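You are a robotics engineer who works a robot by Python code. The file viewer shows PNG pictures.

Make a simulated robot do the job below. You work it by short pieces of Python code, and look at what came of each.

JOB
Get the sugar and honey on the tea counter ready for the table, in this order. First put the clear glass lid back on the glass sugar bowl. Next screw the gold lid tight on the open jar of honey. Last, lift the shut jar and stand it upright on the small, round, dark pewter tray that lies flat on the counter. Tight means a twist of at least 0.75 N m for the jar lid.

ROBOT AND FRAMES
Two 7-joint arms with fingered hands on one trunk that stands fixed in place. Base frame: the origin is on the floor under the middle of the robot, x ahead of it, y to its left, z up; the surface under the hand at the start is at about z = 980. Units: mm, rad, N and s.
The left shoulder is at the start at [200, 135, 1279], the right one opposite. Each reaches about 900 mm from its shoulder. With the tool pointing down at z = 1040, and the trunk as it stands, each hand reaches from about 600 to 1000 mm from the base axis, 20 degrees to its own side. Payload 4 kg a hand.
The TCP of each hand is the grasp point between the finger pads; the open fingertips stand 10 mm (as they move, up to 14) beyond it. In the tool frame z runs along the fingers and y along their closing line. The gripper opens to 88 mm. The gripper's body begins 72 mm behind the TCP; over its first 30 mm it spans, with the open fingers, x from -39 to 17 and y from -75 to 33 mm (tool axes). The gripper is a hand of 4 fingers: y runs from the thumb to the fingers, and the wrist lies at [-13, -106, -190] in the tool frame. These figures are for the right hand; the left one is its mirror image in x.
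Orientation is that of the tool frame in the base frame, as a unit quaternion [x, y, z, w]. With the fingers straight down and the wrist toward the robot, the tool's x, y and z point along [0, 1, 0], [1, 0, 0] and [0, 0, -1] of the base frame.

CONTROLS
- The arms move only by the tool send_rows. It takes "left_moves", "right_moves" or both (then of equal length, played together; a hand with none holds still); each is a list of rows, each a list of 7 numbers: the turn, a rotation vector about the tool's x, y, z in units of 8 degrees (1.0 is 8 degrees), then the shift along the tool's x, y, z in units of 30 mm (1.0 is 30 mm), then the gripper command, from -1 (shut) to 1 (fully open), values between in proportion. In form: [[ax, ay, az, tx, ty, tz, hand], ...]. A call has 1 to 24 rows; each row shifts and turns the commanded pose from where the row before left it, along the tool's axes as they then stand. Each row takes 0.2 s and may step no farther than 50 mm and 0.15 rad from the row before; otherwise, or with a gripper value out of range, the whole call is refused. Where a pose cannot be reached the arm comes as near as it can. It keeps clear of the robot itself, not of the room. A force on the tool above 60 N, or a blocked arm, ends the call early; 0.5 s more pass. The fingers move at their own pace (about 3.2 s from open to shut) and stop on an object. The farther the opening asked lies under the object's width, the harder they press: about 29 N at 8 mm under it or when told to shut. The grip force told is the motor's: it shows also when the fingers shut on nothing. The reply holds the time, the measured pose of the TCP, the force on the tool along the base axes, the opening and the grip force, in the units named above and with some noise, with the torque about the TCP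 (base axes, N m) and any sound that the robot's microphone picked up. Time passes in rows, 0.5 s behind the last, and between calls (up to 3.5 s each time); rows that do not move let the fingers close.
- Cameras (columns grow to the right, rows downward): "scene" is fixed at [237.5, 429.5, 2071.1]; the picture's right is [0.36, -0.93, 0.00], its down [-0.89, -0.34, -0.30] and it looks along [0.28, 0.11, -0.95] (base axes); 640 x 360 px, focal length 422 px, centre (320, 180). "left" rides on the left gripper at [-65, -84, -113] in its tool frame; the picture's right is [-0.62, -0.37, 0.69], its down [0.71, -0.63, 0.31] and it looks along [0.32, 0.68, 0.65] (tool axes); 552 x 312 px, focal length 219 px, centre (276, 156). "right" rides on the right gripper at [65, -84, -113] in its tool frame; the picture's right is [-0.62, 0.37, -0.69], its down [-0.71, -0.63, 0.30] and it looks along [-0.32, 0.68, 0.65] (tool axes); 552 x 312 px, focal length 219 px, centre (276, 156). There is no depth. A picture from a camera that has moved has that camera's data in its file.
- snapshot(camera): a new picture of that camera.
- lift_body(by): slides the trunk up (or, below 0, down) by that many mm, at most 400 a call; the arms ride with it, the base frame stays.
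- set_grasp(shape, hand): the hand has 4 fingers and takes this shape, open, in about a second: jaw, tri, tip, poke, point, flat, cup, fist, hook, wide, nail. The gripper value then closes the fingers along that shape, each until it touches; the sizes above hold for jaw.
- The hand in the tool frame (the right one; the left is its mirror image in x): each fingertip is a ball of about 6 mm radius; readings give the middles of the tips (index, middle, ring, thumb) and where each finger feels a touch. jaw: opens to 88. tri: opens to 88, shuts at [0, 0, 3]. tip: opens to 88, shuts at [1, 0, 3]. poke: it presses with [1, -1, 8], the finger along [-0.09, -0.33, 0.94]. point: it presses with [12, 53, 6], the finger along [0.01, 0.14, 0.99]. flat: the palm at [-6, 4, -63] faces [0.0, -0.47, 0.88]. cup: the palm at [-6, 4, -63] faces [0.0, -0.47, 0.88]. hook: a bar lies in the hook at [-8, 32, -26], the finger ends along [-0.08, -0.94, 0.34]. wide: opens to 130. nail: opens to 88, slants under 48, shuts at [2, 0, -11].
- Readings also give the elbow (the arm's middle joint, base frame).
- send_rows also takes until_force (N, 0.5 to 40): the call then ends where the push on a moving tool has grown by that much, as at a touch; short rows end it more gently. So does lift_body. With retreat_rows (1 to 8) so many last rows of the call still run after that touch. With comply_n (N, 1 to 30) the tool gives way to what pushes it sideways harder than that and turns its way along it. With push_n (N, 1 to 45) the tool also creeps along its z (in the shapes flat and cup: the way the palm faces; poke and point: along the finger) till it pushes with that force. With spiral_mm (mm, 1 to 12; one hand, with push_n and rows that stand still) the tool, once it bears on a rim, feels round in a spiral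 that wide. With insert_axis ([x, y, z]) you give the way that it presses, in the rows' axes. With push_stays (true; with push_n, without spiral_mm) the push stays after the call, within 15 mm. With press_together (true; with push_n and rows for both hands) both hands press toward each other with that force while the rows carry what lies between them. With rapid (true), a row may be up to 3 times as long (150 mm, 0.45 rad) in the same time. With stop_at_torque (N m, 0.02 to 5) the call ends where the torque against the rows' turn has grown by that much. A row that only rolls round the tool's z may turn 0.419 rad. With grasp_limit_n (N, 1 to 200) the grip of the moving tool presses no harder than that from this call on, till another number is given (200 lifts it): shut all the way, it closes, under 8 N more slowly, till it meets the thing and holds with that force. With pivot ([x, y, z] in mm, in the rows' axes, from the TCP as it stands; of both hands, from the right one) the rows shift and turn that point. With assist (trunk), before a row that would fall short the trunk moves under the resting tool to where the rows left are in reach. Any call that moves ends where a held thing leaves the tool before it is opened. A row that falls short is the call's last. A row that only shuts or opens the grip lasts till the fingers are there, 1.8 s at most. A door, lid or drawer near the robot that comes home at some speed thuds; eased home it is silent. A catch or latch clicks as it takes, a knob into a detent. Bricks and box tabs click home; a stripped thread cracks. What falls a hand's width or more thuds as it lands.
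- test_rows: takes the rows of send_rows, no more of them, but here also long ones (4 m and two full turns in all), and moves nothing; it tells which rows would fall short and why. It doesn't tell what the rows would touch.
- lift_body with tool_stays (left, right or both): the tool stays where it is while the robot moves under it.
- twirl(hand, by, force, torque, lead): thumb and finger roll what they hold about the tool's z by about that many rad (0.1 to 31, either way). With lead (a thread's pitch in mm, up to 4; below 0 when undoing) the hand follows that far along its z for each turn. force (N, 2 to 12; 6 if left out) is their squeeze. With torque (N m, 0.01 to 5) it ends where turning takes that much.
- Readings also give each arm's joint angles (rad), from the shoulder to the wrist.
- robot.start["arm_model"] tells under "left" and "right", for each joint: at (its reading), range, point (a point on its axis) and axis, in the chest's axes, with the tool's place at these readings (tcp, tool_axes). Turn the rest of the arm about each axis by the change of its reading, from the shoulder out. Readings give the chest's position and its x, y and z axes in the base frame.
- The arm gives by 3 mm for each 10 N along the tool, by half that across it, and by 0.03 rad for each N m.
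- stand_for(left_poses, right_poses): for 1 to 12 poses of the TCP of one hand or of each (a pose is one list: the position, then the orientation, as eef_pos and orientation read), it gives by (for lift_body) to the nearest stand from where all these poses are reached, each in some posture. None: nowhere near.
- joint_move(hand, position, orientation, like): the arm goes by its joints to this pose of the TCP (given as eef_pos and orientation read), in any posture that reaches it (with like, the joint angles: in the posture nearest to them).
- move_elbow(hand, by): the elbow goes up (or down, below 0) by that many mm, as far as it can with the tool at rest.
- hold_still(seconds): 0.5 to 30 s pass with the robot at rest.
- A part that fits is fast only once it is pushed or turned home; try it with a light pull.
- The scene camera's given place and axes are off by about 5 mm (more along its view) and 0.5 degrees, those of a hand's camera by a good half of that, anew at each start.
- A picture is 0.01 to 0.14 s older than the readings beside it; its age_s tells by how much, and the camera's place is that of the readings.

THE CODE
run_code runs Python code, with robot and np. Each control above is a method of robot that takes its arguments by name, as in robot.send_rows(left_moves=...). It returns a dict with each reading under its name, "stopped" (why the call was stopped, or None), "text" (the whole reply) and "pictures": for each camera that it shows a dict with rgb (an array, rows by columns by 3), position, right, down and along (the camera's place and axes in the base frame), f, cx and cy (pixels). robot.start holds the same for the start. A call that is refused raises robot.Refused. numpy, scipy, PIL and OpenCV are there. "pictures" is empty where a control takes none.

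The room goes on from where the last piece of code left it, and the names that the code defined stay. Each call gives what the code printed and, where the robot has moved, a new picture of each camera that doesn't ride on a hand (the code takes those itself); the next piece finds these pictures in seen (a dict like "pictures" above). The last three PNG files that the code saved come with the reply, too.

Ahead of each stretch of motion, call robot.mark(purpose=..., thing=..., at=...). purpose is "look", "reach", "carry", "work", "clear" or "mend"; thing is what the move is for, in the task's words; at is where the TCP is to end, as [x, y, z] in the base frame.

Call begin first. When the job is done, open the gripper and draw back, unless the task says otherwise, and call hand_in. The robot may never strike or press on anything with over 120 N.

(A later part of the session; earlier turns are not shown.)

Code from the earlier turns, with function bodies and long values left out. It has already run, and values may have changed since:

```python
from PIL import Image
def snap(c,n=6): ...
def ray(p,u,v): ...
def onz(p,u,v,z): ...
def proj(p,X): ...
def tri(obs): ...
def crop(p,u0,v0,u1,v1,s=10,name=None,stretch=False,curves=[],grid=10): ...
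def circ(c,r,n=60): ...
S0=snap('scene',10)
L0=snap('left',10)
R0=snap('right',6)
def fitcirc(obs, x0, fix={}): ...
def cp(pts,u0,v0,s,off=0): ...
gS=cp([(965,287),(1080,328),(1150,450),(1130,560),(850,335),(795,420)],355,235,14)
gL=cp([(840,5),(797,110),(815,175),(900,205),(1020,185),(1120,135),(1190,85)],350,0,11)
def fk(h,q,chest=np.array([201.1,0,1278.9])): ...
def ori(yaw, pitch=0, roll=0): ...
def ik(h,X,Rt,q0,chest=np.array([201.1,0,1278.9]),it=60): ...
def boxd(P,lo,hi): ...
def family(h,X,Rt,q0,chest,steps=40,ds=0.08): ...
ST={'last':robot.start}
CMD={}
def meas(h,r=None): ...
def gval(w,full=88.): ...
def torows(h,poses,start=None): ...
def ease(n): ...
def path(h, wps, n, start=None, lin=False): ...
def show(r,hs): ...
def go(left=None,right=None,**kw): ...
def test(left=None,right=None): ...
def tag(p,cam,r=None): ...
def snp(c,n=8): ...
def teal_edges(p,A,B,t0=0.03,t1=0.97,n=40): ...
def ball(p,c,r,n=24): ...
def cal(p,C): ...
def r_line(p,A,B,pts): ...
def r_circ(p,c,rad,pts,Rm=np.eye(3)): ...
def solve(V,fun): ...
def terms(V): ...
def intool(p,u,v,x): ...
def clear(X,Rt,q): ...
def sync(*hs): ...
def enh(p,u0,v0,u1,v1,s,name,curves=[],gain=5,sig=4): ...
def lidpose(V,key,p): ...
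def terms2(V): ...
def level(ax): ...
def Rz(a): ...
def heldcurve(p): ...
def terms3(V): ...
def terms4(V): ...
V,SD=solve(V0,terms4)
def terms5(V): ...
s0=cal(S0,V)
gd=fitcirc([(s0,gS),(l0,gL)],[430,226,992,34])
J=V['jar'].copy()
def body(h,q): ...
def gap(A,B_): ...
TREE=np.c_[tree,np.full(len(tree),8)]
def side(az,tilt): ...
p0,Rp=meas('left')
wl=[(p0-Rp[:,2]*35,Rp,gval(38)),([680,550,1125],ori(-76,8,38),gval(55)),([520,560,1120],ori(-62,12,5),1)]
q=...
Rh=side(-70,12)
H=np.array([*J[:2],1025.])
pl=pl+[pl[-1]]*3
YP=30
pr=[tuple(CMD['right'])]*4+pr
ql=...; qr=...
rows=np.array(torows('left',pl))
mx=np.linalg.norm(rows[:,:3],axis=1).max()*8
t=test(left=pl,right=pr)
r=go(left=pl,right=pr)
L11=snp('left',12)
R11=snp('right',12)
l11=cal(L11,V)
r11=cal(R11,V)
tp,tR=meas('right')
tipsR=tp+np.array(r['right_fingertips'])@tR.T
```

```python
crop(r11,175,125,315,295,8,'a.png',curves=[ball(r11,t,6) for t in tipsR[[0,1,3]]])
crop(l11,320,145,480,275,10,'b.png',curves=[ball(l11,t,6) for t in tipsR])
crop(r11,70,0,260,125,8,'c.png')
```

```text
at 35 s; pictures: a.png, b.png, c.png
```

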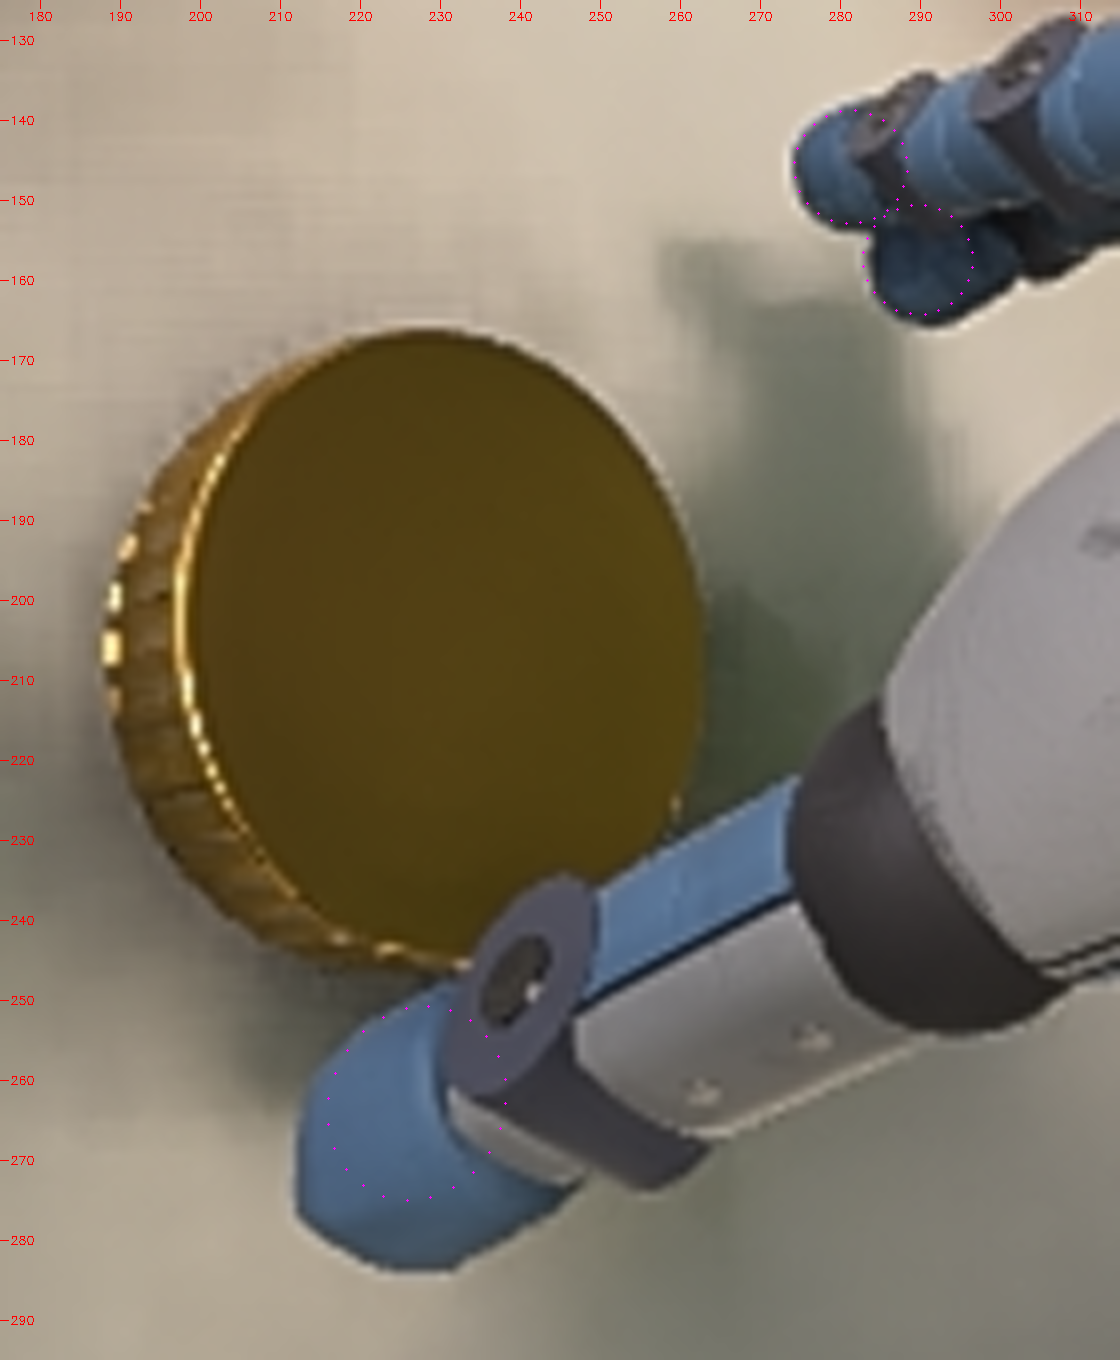

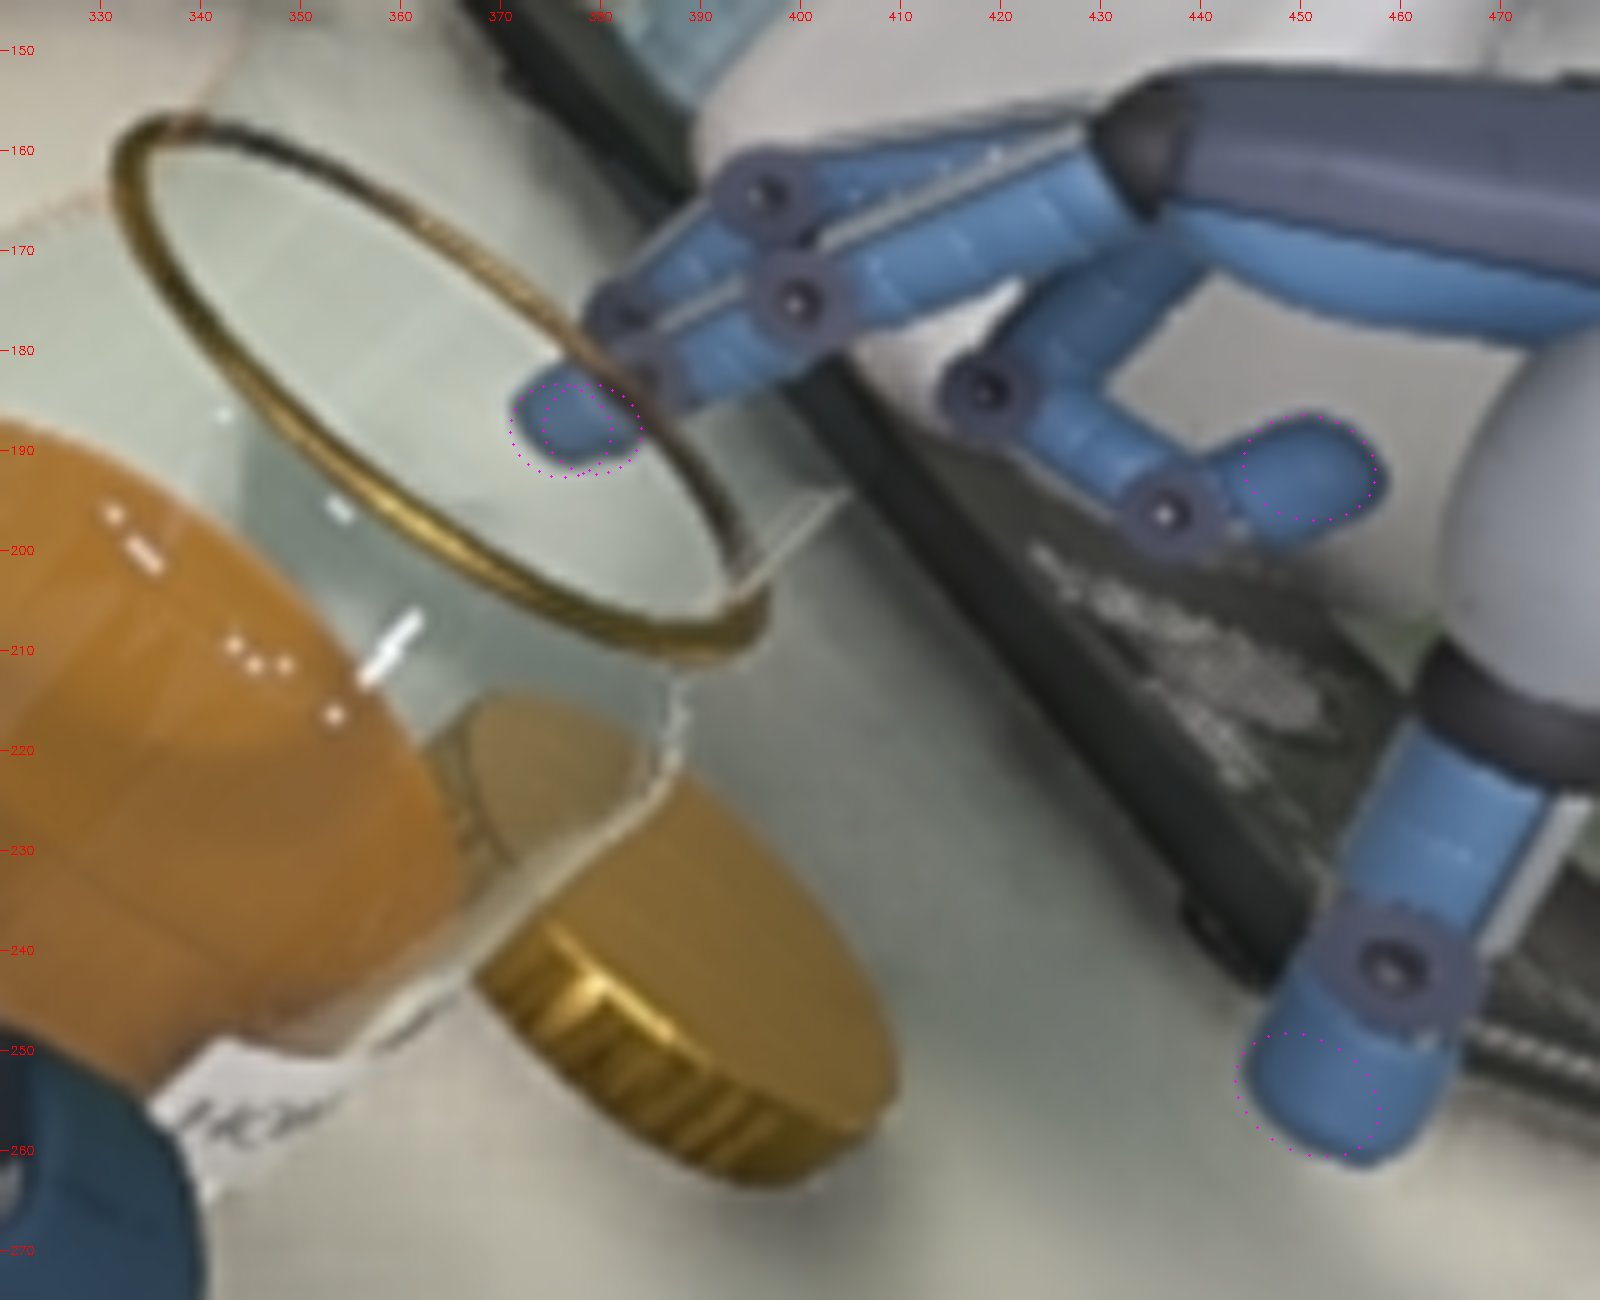

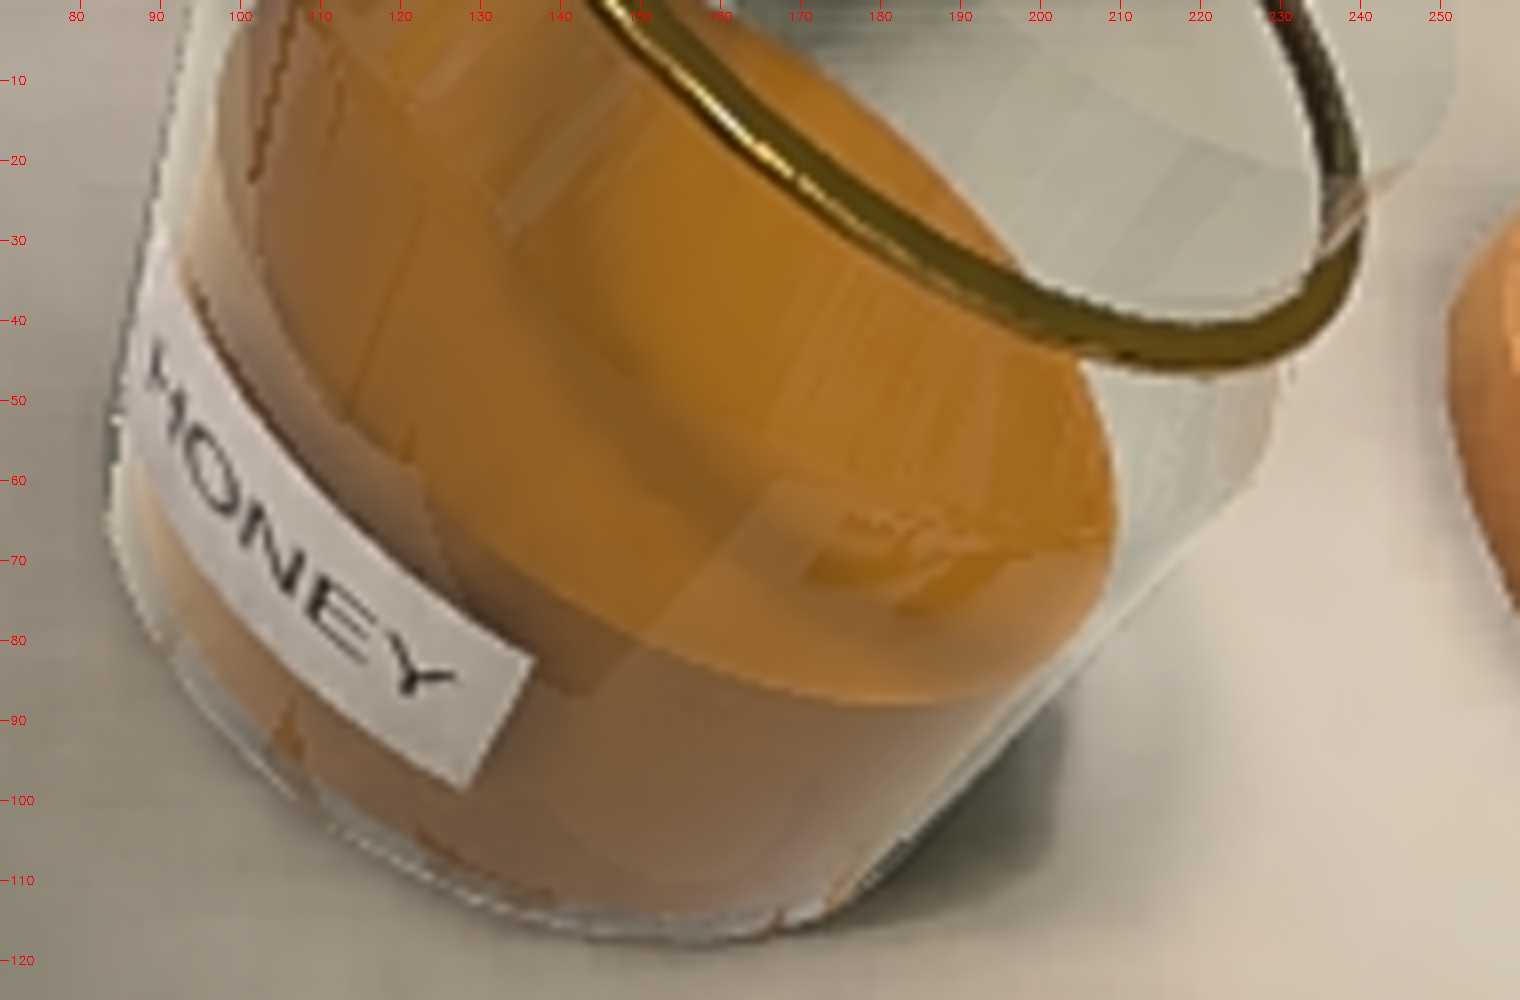

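```python
gtR=cp([(430,329),(530,352),(620,420),(680,515),(706,630),(700,740),(672,830),(300,900),(225,800),(186,690),(182,570),(218,462),(300,368)],175,125,8)
gbR=cp([(200,430),(140,505),(106,600),(104,700),(135,810),(200,895),(280,948)],175,125,8)
gtL=cp([(520,690),(600,716),(720,795),(810,890),(875,990),(900,1070),(880,1120),(820,1122),(740,1085),(660,1030),(590,975),(480,800),(468,735)],320,145,10)
gbL=cp([(500,1018),(570,1085),(650,1145),(720,1180),(780,1190)],320,145,10)
rgL=cp([(180,126),(260,148),(360,192),(470,262),(580,350),(680,455),(742,560),(748,618),(690,641),(600,622),(500,570),(400,505),(300,425),(200,325),(140,235),(127,165)],320,145,10)
rgR=cp([(630,10),(740,120),(860,220),(980,295),(1100,338),(1220,349),(1310,315),(1342,220),(1325,110),(1285,15)],70,0,8)
nkR=cp([(1455,40),(1440,125),(1380,170),(1290,172),(1190,140),(1100,85)],70,0,8)
jbR=cp([(170,670),(290,795),(420,880),(560,932),(700,945)],70,0,8)
def terms6(V):
    o=terms4(V)
    l11,r11,r0,s0,l0=[cal(p,V) for p in (L11,R11,R0,S0,L0)]
    l11['position']=l11['position']+V['dl']; r11['position']=r11['position']+V['dr']
    g=V['gold']; j=V['jar']; n=V['neck']
    o+=[V['dl']/1.,V['dr']/1.,r_circ(r11,g[:3],g[3],gtR)/.7,r_circ(l11,g[:3],g[3],gtL)/.7,r_circ(s0,g[:3],g[3],gS)/.7,r_circ(l0,g[:3],g[3],gL)/.7,
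        r_circ(r11,[*g[:2],g[4]],g[5],gbR)/.7,r_circ(l11,[*g[:2],g[4]],g[5],gbL)/.7,[(g[5]-g[3]-0.6)/.5],
        r_circ(l11,j[:3],j[3],rgL)/.7,r_circ(r11,j[:3],j[3],rgR)/1.,r_circ(r11,[*j[:2],n[0]],n[1],nkR)/1.,r_circ(l11,[*j[:2],n[0]],n[1],[(404.5,194)])/1.,
        (proj(r11,tipsR[[0,1]]+V['dr'])-proj(R11,tipsR[[0,1]])-[0.5,0.4])/.6,(proj(l11,tipsR[[1,2]]+V['dr'])-TL11)/.8]
    return o
TL11=proj(l11,tipsR[[1,2]])+[[0,-1.4],[0.8,0.5]]
V0=dict(V); V0.update(dl=[0,0,0],dr=[0,0,0],gold=[*gd[0],981,32],neck=[1080,29])
V6,SD=solve(V0,terms6)
for kk in ['scene','left','right','dl','dr','gold','jar','neck','mat']: print(kk,V6[kk],SD[kk])
print([round(float(np.sqrt(np.mean(np.square(t)))),2) for t in terms6(V6)][-15:])
V=V6; J=V['jar'].copy(); g=V['gold']
l11=cal(L11,V);r11=cal(R11,V);l11['position']=l11['position']+V['dl']; r11['position']=r11['position']+V['dr']
enh(l11,310,130,420,240,8,'a.png',curves=[circ([*J[:2],V['neck'][0]],V['neck'][1]),circ([*J[:2],1052],35)])
crop(r11,70,0,260,125,8,'c.png',curves=[circ([*J[:2],V['neck'][0]],V['neck'][1]),circ([*J[:2],1052],35),circ([*J[:2],985],35)])
```

```text
scene [ 6.82 -2.17 -3.59  0.38  0.53 -0.03] [5.8  4.11 2.56 0.22 0.3  0.11]
left [-1.73 -2.17 -2.11 -0.08  0.18 -0.08] [0.44 0.61 0.64 0.07 0.06 0.07]
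right [-0.16  0.53  1.37 -0.24  0.03 -0.06] [0.99 1.14 1.   0.31 0.23 0.26]
dl [-0.5   0.78 -0.1 ] [0.76 0.91 0.7 ]
dr [0.31 0.08 1.07] [0.81 0.76 0.92]
gold [428.86 230.21 996.55  31.75 982.84  32.46] [0.94 0.9  1.12 0.26 1.3  0.43]
jar [ 397.46  348.45 1068.85   30.58] [0.86 0.57 0.88 0.19]
neck [1084.33   29.32] [1.   0.43]
mat [579.93 885.8  981.32 210.13 160.84   0.02] [1.36 1.03 0.63 0.76 0.57 0.29]
[0.54, 0.64, 0.36, 0.41, 0.32, 0.28, 0.63, 0.34, 0.2, 0.56, 0.47, 0.23, 0.13, 0.27, 1.15]
at 35 s; pictures: a.png, c.png
```

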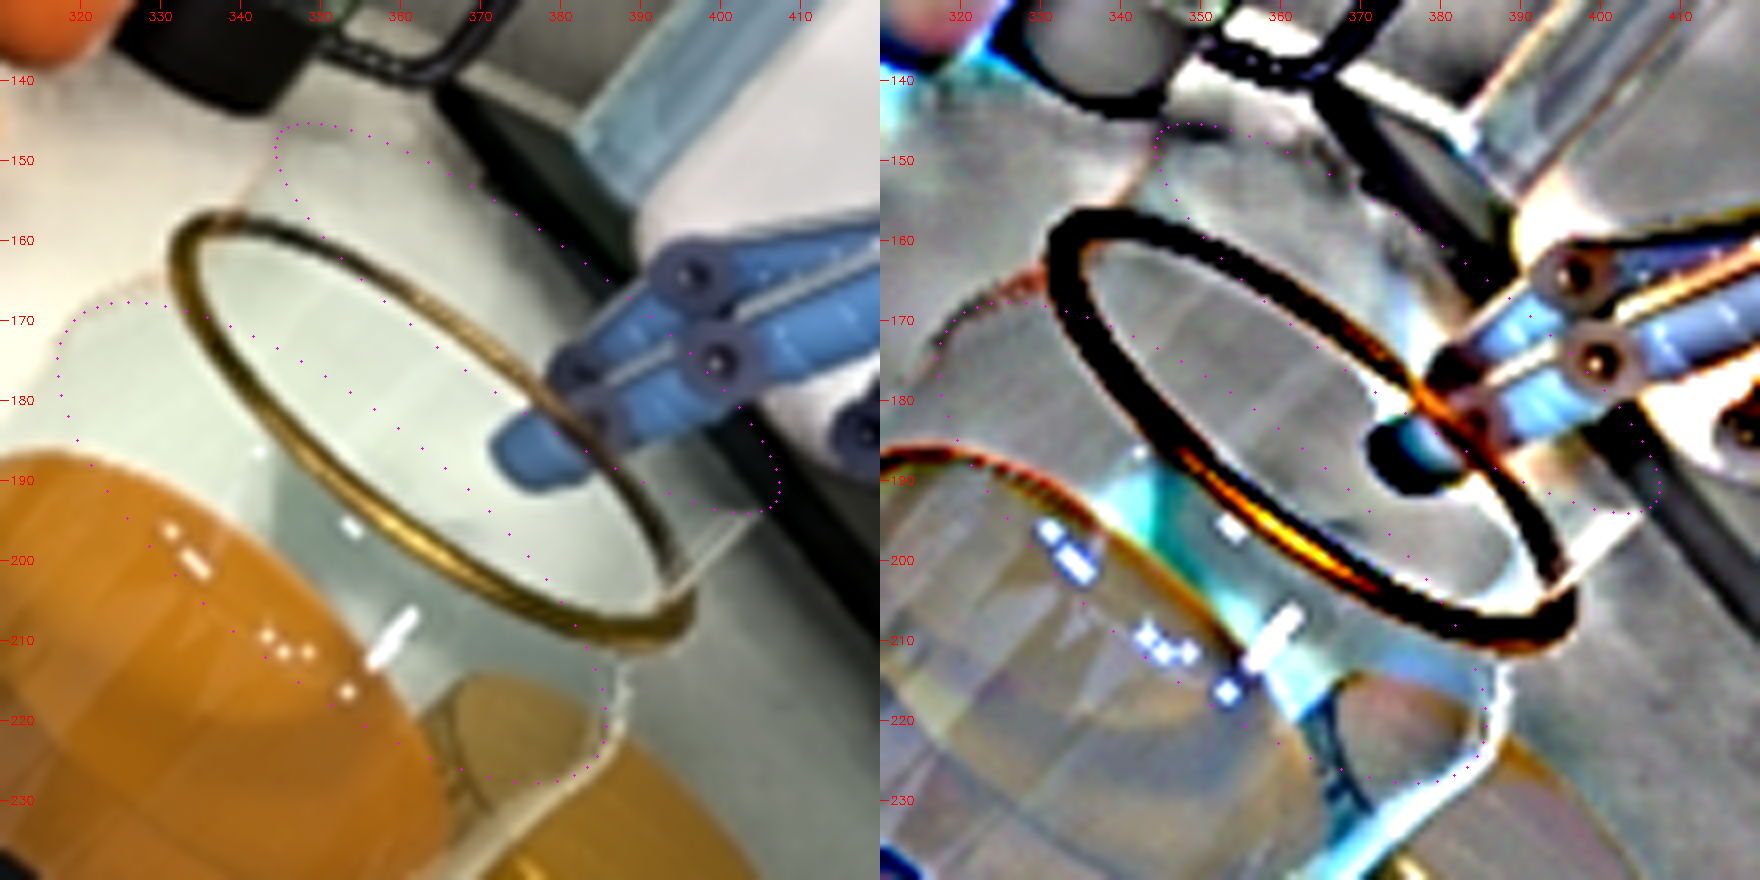

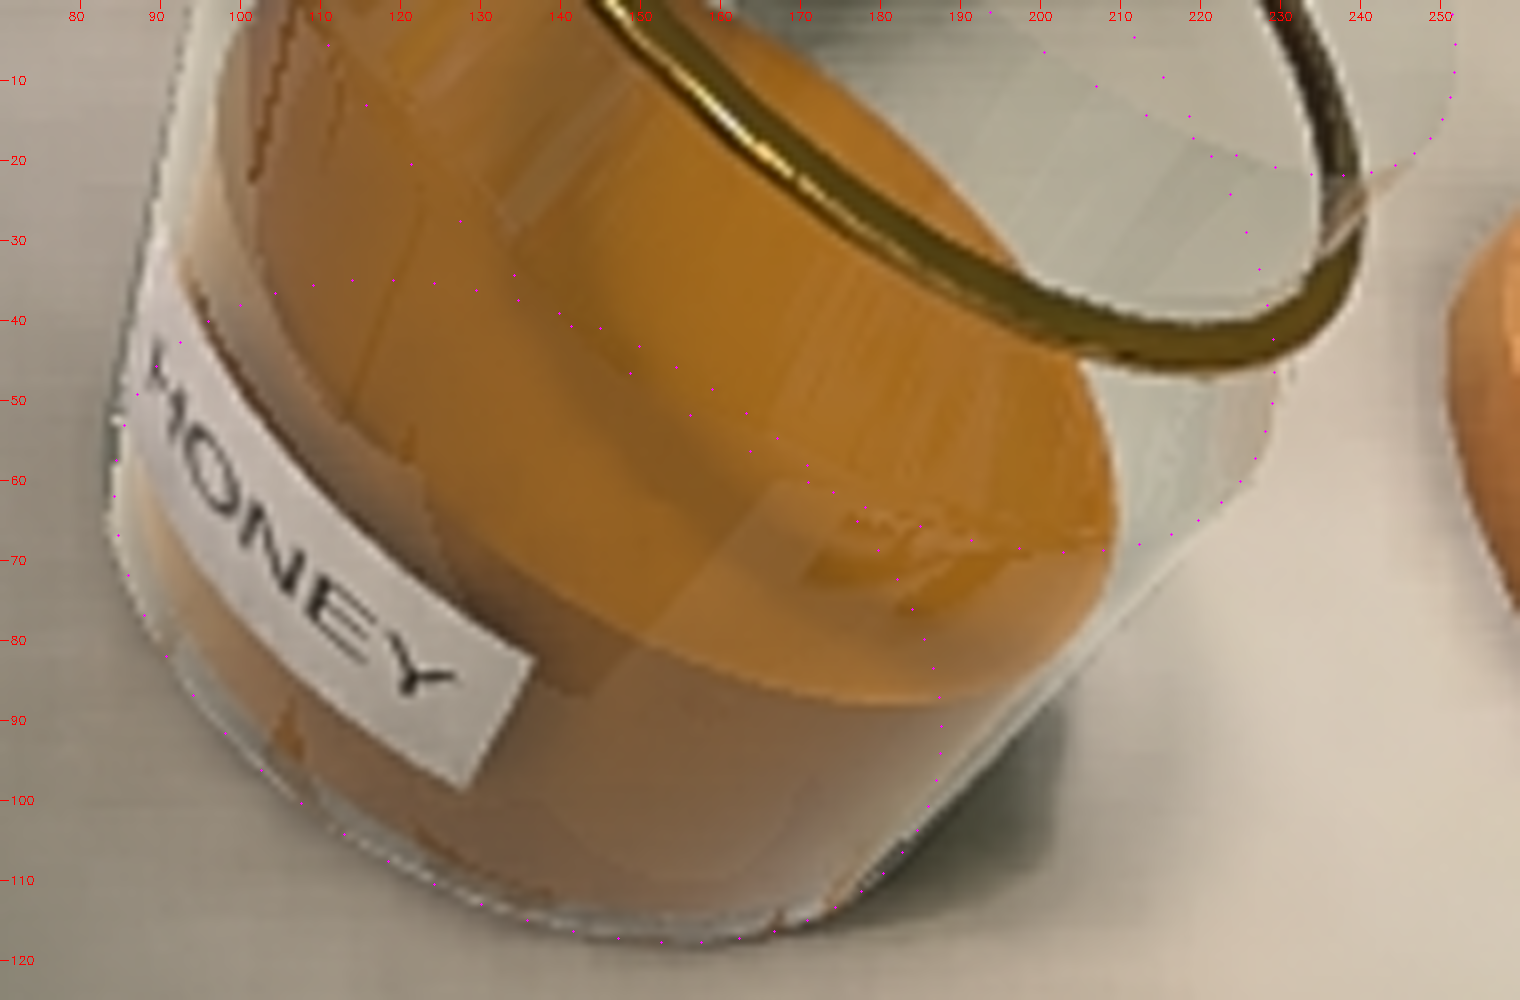

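```python
sync('left','right')
H=np.array([*J[:2],1027.])-V['dl']+Rh[:,2]*1.5
Gd=np.array([g[0],g[1],992.8])-V['dr']
robot.mark(purpose='reach',thing='gold lid',at=[float(x) for x in Gd])
pl=path('left',[(H,Rh,1)],8); pr=path('right',[(Gd,ori(YP),gval(78))],8)
r=go(left=pl,right=pr)
okp=all(np.linalg.norm(meas(h)[0]-CMD[h][0])<3 for h in ('left','right')) and not r['stopped'] and max(np.linalg.norm(r[h+'_contact_force']) for h in ('left','right'))<3
if okp:
    r=go(left=[(H,Rh,-1)]*2,right=[(Gd,ori(YP),-1)]*2)
L12=snp('left',12); R12=snp('right',12)
l12=cal(L12,V); r12=cal(R12,V)
crop(l12,0,0,552,312,3,'a.png',grid=50,curves=[circ(J[:3],J[3]),circ(g[:3],g[3])])
crop(r12,0,0,552,312,3,'b.png',grid=50,curves=[circ(J[:3],J[3]),circ(g[:3],g[3]),circ([*g[:2],g[4]],g[5])])
```

```text
t 36.6 stopped None
left pos [ 399.2  347.5 1026.9] err [0.74 1.22 0.11] rot err deg [-0.33 -0.09  0.14] F [-0.6, -0.4, 0.0] T [-0.03, -0.02, 0.01] w 85.2 gf 0.1
   q [1.653, 1.211, 0.183, 2.049, 1.004, 1.204, -1.7] elbow [176.8, 485.7, 1371.0] tips [[-4.9, 49.6, 1.1], [8.8, 49.7, 3.2], [23.5, 49.1, 0.4], [0.7, -50.1, 1.2]]
right pos [429.8 231.1 992. ] err [1.25 0.97 0.27] rot err deg [-0.07 -0.36  0.1 ] F [0.0, -0.5, 0.7] T [-0.01, -0.02, 0.03] w 79.9 gf 0.1
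   q [-0.745, 0.871, 0.429, 2.304, -2.344, 0.84, 2.747] elbow [408.3, 80.5, 1484.0] tips [[6.6, 45.7, 4.2], [-7.1, 44.7, 3.1], [-21.4, -6.0, -47.0], [0.1, -46.1, 3.2]]
   left joints allow a turn about the tool's z of [2.618, -4.189]
   right joints allow a turn about the tool's z of [2.967, -3.84]
chest [200.9, 1.1, 1279.0]
t 38.7 stopped None
left pos [ 399.1  345.2 1027.2] err [ 0.64 -1.08  0.41] rot err deg [-0.3  -0.2   0.15] F [-0.7, -0.7, 0.7] T [0.01, -0.07, -0.03] w 59.4 gf 29.0
   q [1.653, 1.213, 0.183, 2.051, 1.004, 1.204, -1.702] elbow [176.8, 485.7, 1371.0] tips [[-3.9, 37.0, 3.2], [10.3, 38.0, 2.8], [22.4, 39.2, 0.1], [-1.0, -37.8, 2.1]]
right pos [429.7 231.  992.2] err [1.15 0.87 0.47] rot err deg [-0.07 -0.36  0.1 ] F [0.2, 0.0, -1.1] T [-0.04, 0.0, 0.0] w 50.4 gf 28.9
   q [-0.745, 0.871, 0.431, 2.304, -2.344, 0.84, 2.747] elbow [408.3, 80.5, 1484.0] tips [[7.3, 34.1, 3.9], [-7.9, 35.2, 3.1], [-20.7, -6.6, -52.4], [1.5, -33.9, 2.7]]
   left_mean force [-0.14, -0.16, 0.09]
   left_touch [[-5.2, 35.5, -0.1], [10.0, 34.7, 2.5], [23.6, 35.6, 0.4], [-1.5, -34.4, -0.5]]
   right_mean force [-0.05, 0.02, 0.13]
   right_touch [[5.8, 32.2, 3.4], [-7.8, 31.8, 2.5], None, [-0.3, -31.4, 1.2]]
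   left joints allow a turn about the tool's z of [2.618, -4.189]
   right joints allow a turn about the tool's z of [2.967, -3.84]
chest [200.8, 1.1, 1279.0]
at 39 s; pictures: scene, a.png, b.png
```

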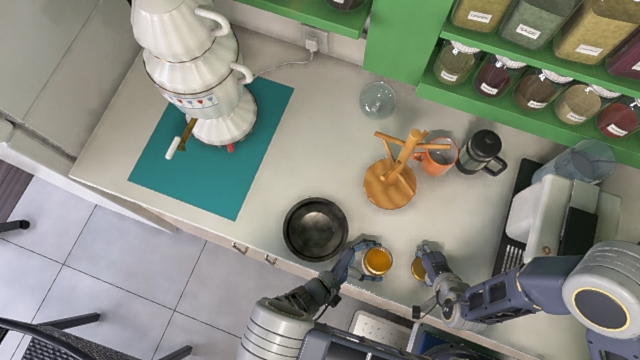

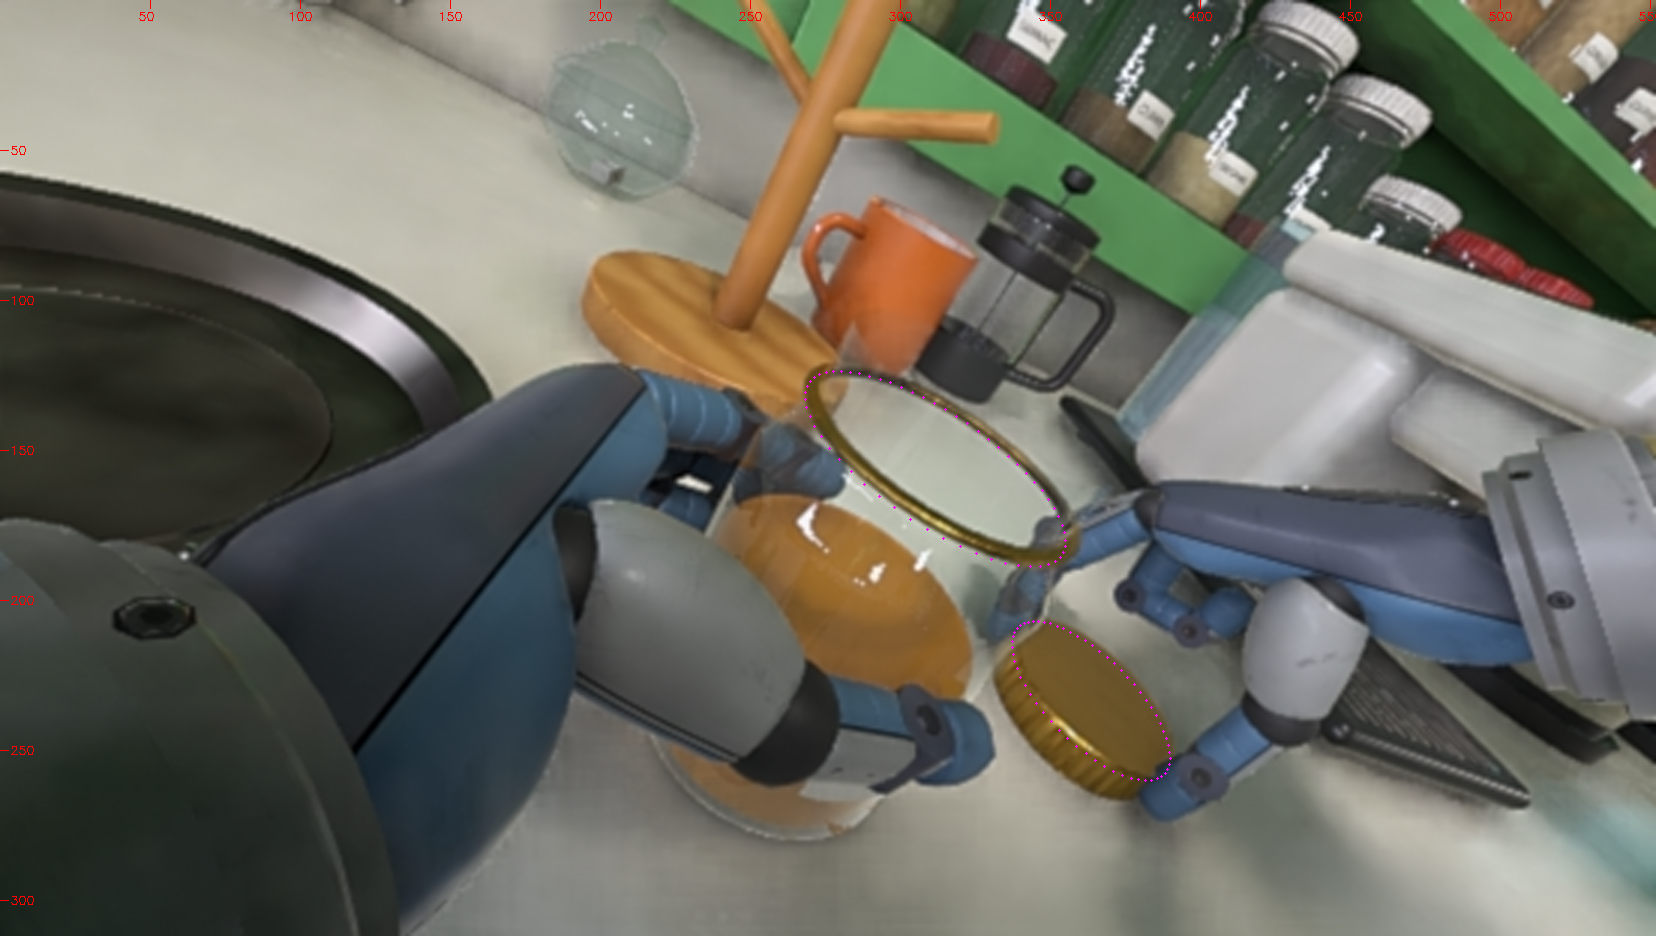

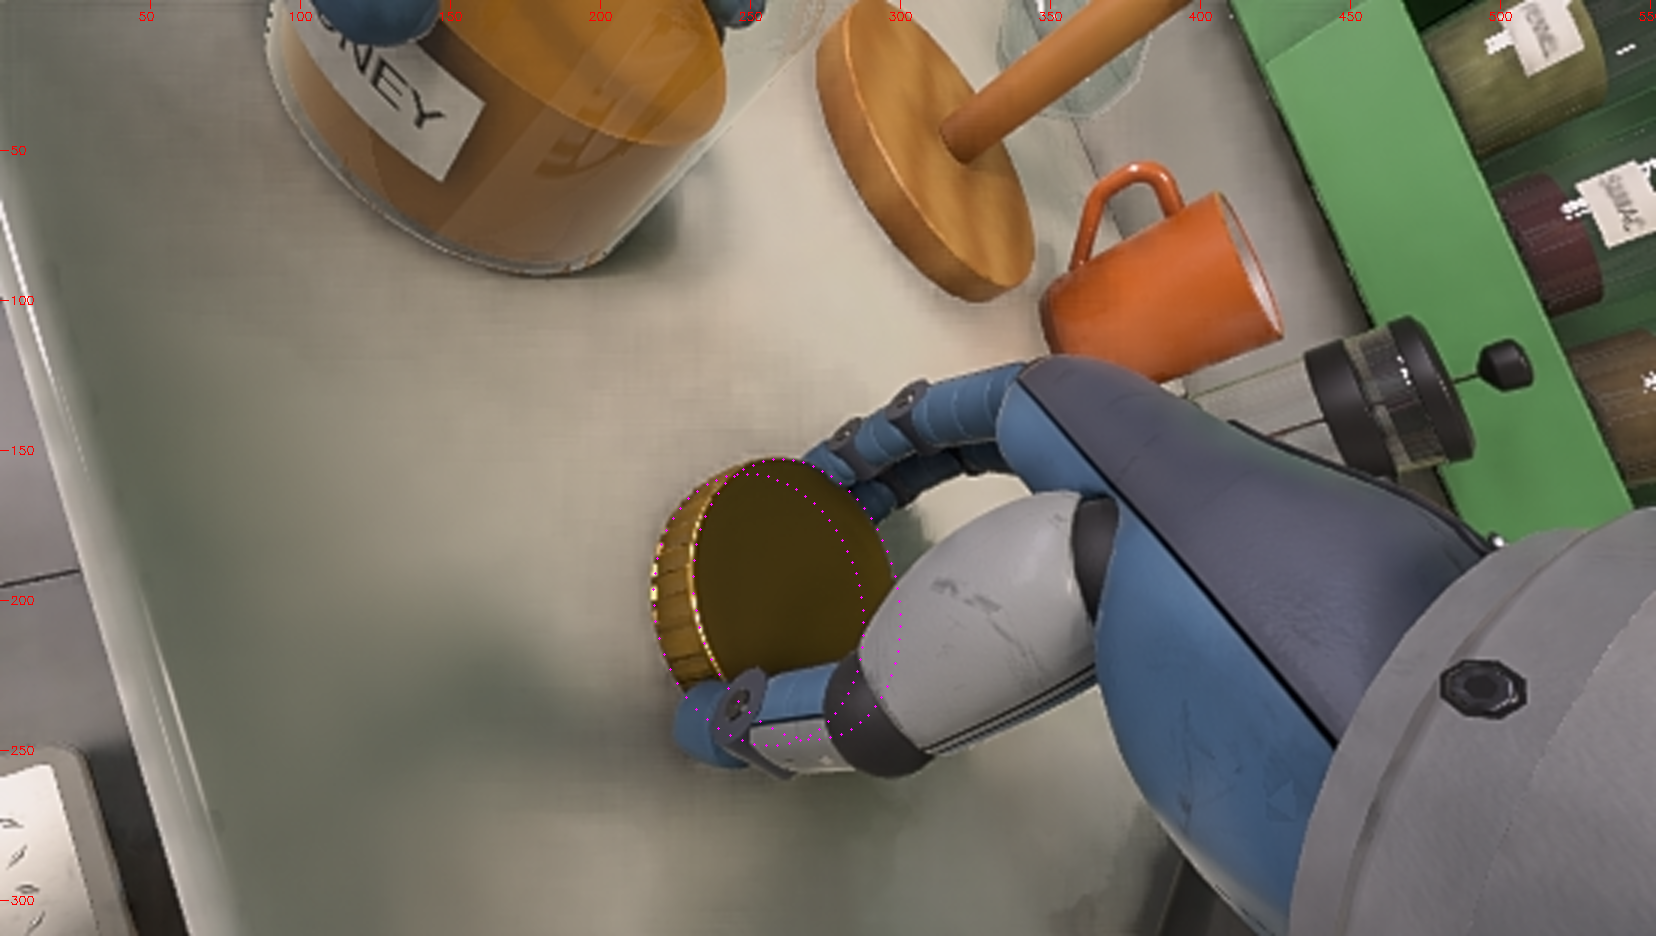

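```python
sync('right'); bl=body('left',np.array(ST['last']['left_joint angles']))
for Y0 in [70,100,140]:
    print('Y0',Y0)
    wr=[([428,234,1040],ori(32),-1),([418,270,1100],ori(30+(Y0-30)*0.3),-1),([*J[:2],1104],ori(Y0),-1)]
    q=np.array(ST['last']['right_joint angles'])
    for i,(p_,R_,g_) in enumerate(path('right',wr,40,lin=True)):
        q,e=ik('right',p_,R_,q,it=200); b=body('right',q)
        if i%5==4: print('R',p_.round(),q,round(e,3),fk('right',q)[2][3].round(),'tree',gap(b,TREE)[0],'left',gap(b[15:],bl),'mach',int((boxd(b[:,:3],[440,-90,980],[800,88,1215])-b[:,3]).min()))
    for yw in range(Y0,-92,-2):
        q,e=ik('right',p_-[0,0,15],ori(yw),q,it=200); b=body('right',q)
        if yw%20==0: print('T',yw,q,round(e,3),fk('right',q)[2][3].round(),'tree',gap(b,TREE)[0],'left',gap(b[15:],bl))
```

```text
Y0 70
R [ 429.  232. 1023.] [-0.74  0.78  0.44  2.32 -2.29  0.77  2.69] 0.0 [ 393.   62. 1513.] tree 124 left (47, (13, 31)) mach 69
R [ 427.  237. 1052.] [-0.74  0.68  0.44  2.33 -2.24  0.69  2.61] 0.0 [ 376.   46. 1539.] tree 117 left (43, (14, 31)) mach 76
R [ 423.  252. 1084.] [-0.76  0.59  0.44  2.31 -2.17  0.58  2.49] 0.0 [ 354.   32. 1561.] tree 101 left (44, (14, 32)) mach 87
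R [ 418.  271. 1100.] [-0.78  0.55  0.43  2.26 -2.13  0.5   2.39] 0.0 [ 344.   29. 1568.] tree 95 left (46, (15, 32)) mach 102
R [ 413.  289. 1102.] [-0.78  0.57  0.44  2.22 -2.19  0.44  2.33] 0.0 [ 347.   31. 1565.] tree 97 left (52, (14, 32)) mach 114
R [ 408.  307. 1103.] [-0.78  0.59  0.44  2.18 -2.25  0.38  2.27] 0.0 [ 351.   35. 1561.] tree 98 left (58, (14, 32)) mach 121
R [ 403.  327. 1104.] [-0.78  0.61  0.44  2.12 -2.3   0.3   2.21] 0.0 [ 355.   40. 1555.] tree 103 left (64, (14, 33)) mach 130
R [ 397.  348. 1104.] [-0.8   0.64  0.43  2.05 -2.34  0.22  2.14] 0.0 [ 358.   49. 1549.] tree 107 left (68, (2, 34)) mach 138
T 60 [-0.87  0.67  0.4   2.06 -2.21  0.35  2.2 ] 0.0 [ 350.   64. 1541.] tree 108 left (54, (14, 33))
T 40 [-1.02  0.67  0.32  2.02 -1.81  0.51  2.21] 0.0 [ 321.   84. 1541.] tree 107 left (24, (14, 34))
T 20 [-1.09  0.71  0.32  1.94 -1.49  0.72  2.24] 0.0 [ 310.  101. 1531.] tree 109 left (5, (13, 34))
T 0 [-1.13  0.76  0.33  1.81 -1.23  0.93  2.32] 0.0 [ 305.  118. 1515.] tree 107 left (-3, (13, 35))
T -20 [-1.16  0.83  0.33  1.65 -1.01  1.13  2.42] 0.0 [ 304.  135. 1496.] tree 110 left (0, (13, 36))
T -40 [-1.17  0.91  0.32  1.48 -0.82  1.31  2.56] 0.0 [ 307.  151. 1474.] tree 113 left (11, (12, 36))
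T -60 [-1.17  0.98  0.3   1.31 -0.64  1.47  2.72] 0.0 [ 314.  163. 1451.] tree 106 left (28, (11, 36))
T -80 [-1.15  1.05  0.28  1.16 -0.46  1.6   2.91] 0.0 [ 325.  169. 1429.] tree 69 left (26, (22, 31))
Y0 100
R [ 428.  234. 1036.] [-0.74  0.73  0.44  2.33 -2.26  0.74  2.66] 0.0 [ 386.   56. 1525.] tree 120 left (45, (14, 31)) mach 74
R [ 424.  247. 1076.] [-0.72  0.61  0.45  2.32 -2.28  0.58  2.53] 0.0 [ 365.   31. 1556.] tree 104 left (48, (14, 31)) mach 79
R [ 418.  269. 1100.] [-0.72  0.55  0.45  2.28 -2.32  0.44  2.4 ] 0.0 [ 353.   19. 1569.] tree 97 left (58, (15, 32)) mach 93
R [ 414.  287. 1102.] [-0.68  0.58  0.48  2.23 -2.45  0.35  2.35] 0.0 [ 363.   18. 1564.] tree 97 left (66, (2, 33)) mach 97
R [ 409.  303. 1103.] [-0.63  0.61  0.52  2.18 -2.57  0.26  2.29] 0.0 [ 376.   16. 1557.] tree 98 left (69, (2, 33)) mach 100
R [ 405.  319. 1103.] [-0.59  0.65  0.57  2.11 -2.68  0.16  2.22] 0.0 [ 390.   16. 1548.] tree 104 left (74, (2, 33)) mach 107
R [ 401.  334. 1104.] [-0.56  0.7   0.61  2.03 -2.77  0.04  2.14] 0.0 [ 404.   17. 1536.] tree 110 left (83, (2, 33)) mach 113
R [ 397.  348. 1104.] [-0.54  0.75  0.65  1.95 -2.86 -0.08  2.06] 0.0 [ 418.   21. 1523.] tree 111 left (94, (2, 33)) mach 121
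T 100 [-0.54  0.79  0.65  1.95 -2.86 -0.05  2.04] 0.0 [ 425.   25. 1513.] tree 112 left (101, (0, 3))
T 80 [-0.71  0.7   0.49  2.03 -2.64  0.16  2.23] 0.0 [ 384.   46. 1534.] tree 112 left (83, (2, 34))
T 60 [-0.96  0.65  0.28  2.06 -2.3   0.3   2.33] 0.0 [ 333.   72. 1545.] tree 108 left (51, (13, 33))
T 40 [-1.17  0.65  0.13  2.02 -1.81  0.41  2.27] 0.0 [ 291.   93. 1545.] tree 107 left (20, (13, 34))
T 20 [-1.23  0.68  0.14  1.94 -1.41  0.62  2.22] 0.0 [ 280.  108. 1535.] tree 109 left (0, (13, 34))
T 0 [-1.26  0.74  0.17  1.81 -1.13  0.84  2.27] 0.0 [ 278.  124. 1520.] tree 107 left (-9, (13, 35))
T -20 [-1.27  0.81  0.17  1.65 -0.91  1.06  2.37] 0.0 [ 279.  140. 1501.] tree 110 left (-6, (12, 35))
T -40 [-1.27  0.89  0.16  1.48 -0.72  1.25  2.49] 0.0 [ 284.  155. 1478.] tree 113 left (3, (12, 36))
T -60 [-1.26  0.97  0.15  1.31 -0.54  1.43  2.65] 0.0 [ 293.  168. 1455.] tree 106 left (19, (11, 36))
T -80 [-1.23  1.03  0.13  1.16 -0.36  1.57  2.84] 0.0 [ 306.  175. 1433.] tree 69 left (19, (22, 31))
Y0 140
R [ 427.  236. 1051.] [-0.72  0.68  0.45  2.34 -2.29  0.68  2.61] 0.0 [ 380.   44. 1538.] tree 117 left (46, (14, 31)) mach 73
R [ 422.  254. 1087.] [-0.66  0.58  0.47  2.32 -2.43  0.48  2.48] 0.0 [ 367.   16. 1563.] tree 100 left (61, (14, 31)) mach 76
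R [ 417.  273. 1100.] [-0.58  0.58  0.53  2.26 -2.62  0.32  2.39] 0.0 [ 376.    3. 1564.] tree 98 left (70, (2, 33)) mach 79
R [ 413.  289. 1102.] [-0.48  0.64  0.62  2.19 -2.82  0.18  2.3 ] 0.0 [ 401.   -7. 1552.] tree 98 left (77, (2, 32)) mach 80
R [ 409.  305. 1103.] [-0.4   0.72  0.72  2.09 -2.86  0.01  2.07] 0.0 [ 427.  -13. 1533.] tree 106 left (91, (2, 32)) mach 90
R [ 405.  320. 1103.] [-0.4   0.78  0.74  1.96 -2.86 -0.2   1.84] 0.0 [ 441.   -6. 1517.] tree 110 left (110, (2, 32)) mach 104
R [ 401.  334. 1104.] [-0.46  0.83  0.7   1.82 -2.86 -0.42  1.64] 0.0 [ 445.   12. 1502.] tree 105 left (116, (0, 3)) mach 120
R [ 397.  348. 1104.] [-0.55  0.87  0.64  1.66 -2.86 -0.66  1.46] 0.0 [ 440.   38. 1488.] tree 80 left (110, (0, 3)) mach 132
T 140 [-0.56  0.9   0.63  1.67 -2.86 -0.63  1.44] 0.0 [ 445.   42. 1479.] tree 77 left (96, (0, 3))
T 120 [-0.54  0.83  0.62  1.82 -2.71 -0.34  1.59] 0.0 [ 435.   30. 1499.] tree 100 left (98, (0, 3))
T 100 [-0.56  0.78  0.62  1.95 -2.55 -0.06  1.75] 0.0 [ 421.   28. 1515.] tree 112 left (101, (0, 3))
T 80 [-0.63  0.74  0.6   2.03 -2.37  0.2   1.92] 0.0 [ 401.   37. 1526.] tree 112 left (83, (2, 34))
T 60 [-0.75  0.71  0.55  2.06 -2.12  0.42  2.06] 0.0 [ 375.   54. 1533.] tree 108 left (56, (14, 33))
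T 40 [-0.86  0.71  0.52  2.02 -1.83  0.63  2.15] 0.0 [ 355.   74. 1531.] tree 107 left (28, (14, 34))
T 20 [-0.94  0.75  0.52  1.94 -1.56  0.84  2.25] 0.0 [ 343.   93. 1521.] tree 109 left (10, (14, 34))
T 0 [-1.01  0.81  0.51  1.81 -1.33  1.04  2.35] 0.0 [ 336.  112. 1506.] tree 107 left (2, (14, 35))
T -20 [-1.05  0.87  0.5   1.65 -1.12  1.22  2.48] 0.0 [ 333.  130. 1487.] tree 110 left (6, (13, 36))
T -40 [-1.07  0.94  0.48  1.48 -0.93  1.39  2.62] 0.0 [ 333.  146. 1465.] tree 113 left (19, (12, 36))
T -60 [-1.08  1.01  0.46  1.31 -0.75  1.53  2.79] 0.0 [ 337.  157. 1443.] tree 106 left (37, (12, 36))
T -80 [-1.07  1.07  0.45  1.16 -0.58  1.64  2.98] 0.0 [ 346.  163. 1422.] tree 69 left (33, (22, 31))
at 39 s; pictures: none, as the robot has not moved
```

```python
Y0=140
sync('right')
robot.mark(purpose='carry',thing='gold lid',at=[float(J[0]),float(J[1]),1088.])
wr=[([429,233,1035],ori(32),-1),([419,268,1102],ori(62),-1),([398,348,1106],ori(Y0),-1)]
pr=path('right',wr,22)
print(np.linalg.norm(np.array(torows('right',pr))[:,:3],axis=1).max()*8)
t=test(right=pr)
if 'every row is in reach' in t['text']:
    r=go(right=pr)
    L13=snp('left',12); R13=snp('right',12)
    l13=cal(L13,V); r13=cal(R13,V)
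    crop(l13,230,50,420,220,8,'a.png')
    crop(r13,170,130,320,280,8,'b.png')
```

```text
7.081669763041318
{'text': 'every row is in reach\nright fingertips at the last pose, as now bent (base frame): [[368.0, 364.0, 1102.0], [377.0, 376.0, 1103.0], [417.0, 359.0, 1158.0], [424.0, 324.0, 1103.0]]', 'every row is in reach': '', 'right fingertips at the last pose, as now bent (base frame)': [[368.0, 364.0, 1102.0], [377.0, 376.0, 1103.0], [417.0, 359.0, 1158.0], [424.0, 324.0, 1103.0]]}
t 43.5 stopped None
right pos [ 398.8  347.7 1106. ] err [ 0.8 -0.3 -0. ] rot err deg [-0.1   0.21 -0.2 ] F [0.9, 0.5, -0.8] T [0.03, 0.05, 0.02] w 47.7 gf 29.5
   q [-0.745, 0.782, 0.326, 1.676, -2.505, -0.747, 1.196] elbow [397.7, 61.5, 1511.5] tips [[8.0, 33.9, 2.9], [-7.2, 34.0, 3.3], [-21.1, -4.0, -55.2], [1.7, -34.9, 3.5]]
   left_touch [[-4.7, 34.9, -0.7], [8.6, 34.8, 2.9], [23.6, 36.4, -1.8], [0.6, -35.7, -1.1]]
   right_touch [[7.8, 30.8, 2.8], [-7.1, 30.9, 3.3], None, [0.2, -31.5, 2.3]]
   right joints allow a turn about the tool's z of [4.363, -1.92]
chest [200.8, 1.2, 1278.3]
at 43 s; pictures: scene, a.png, b.png
```

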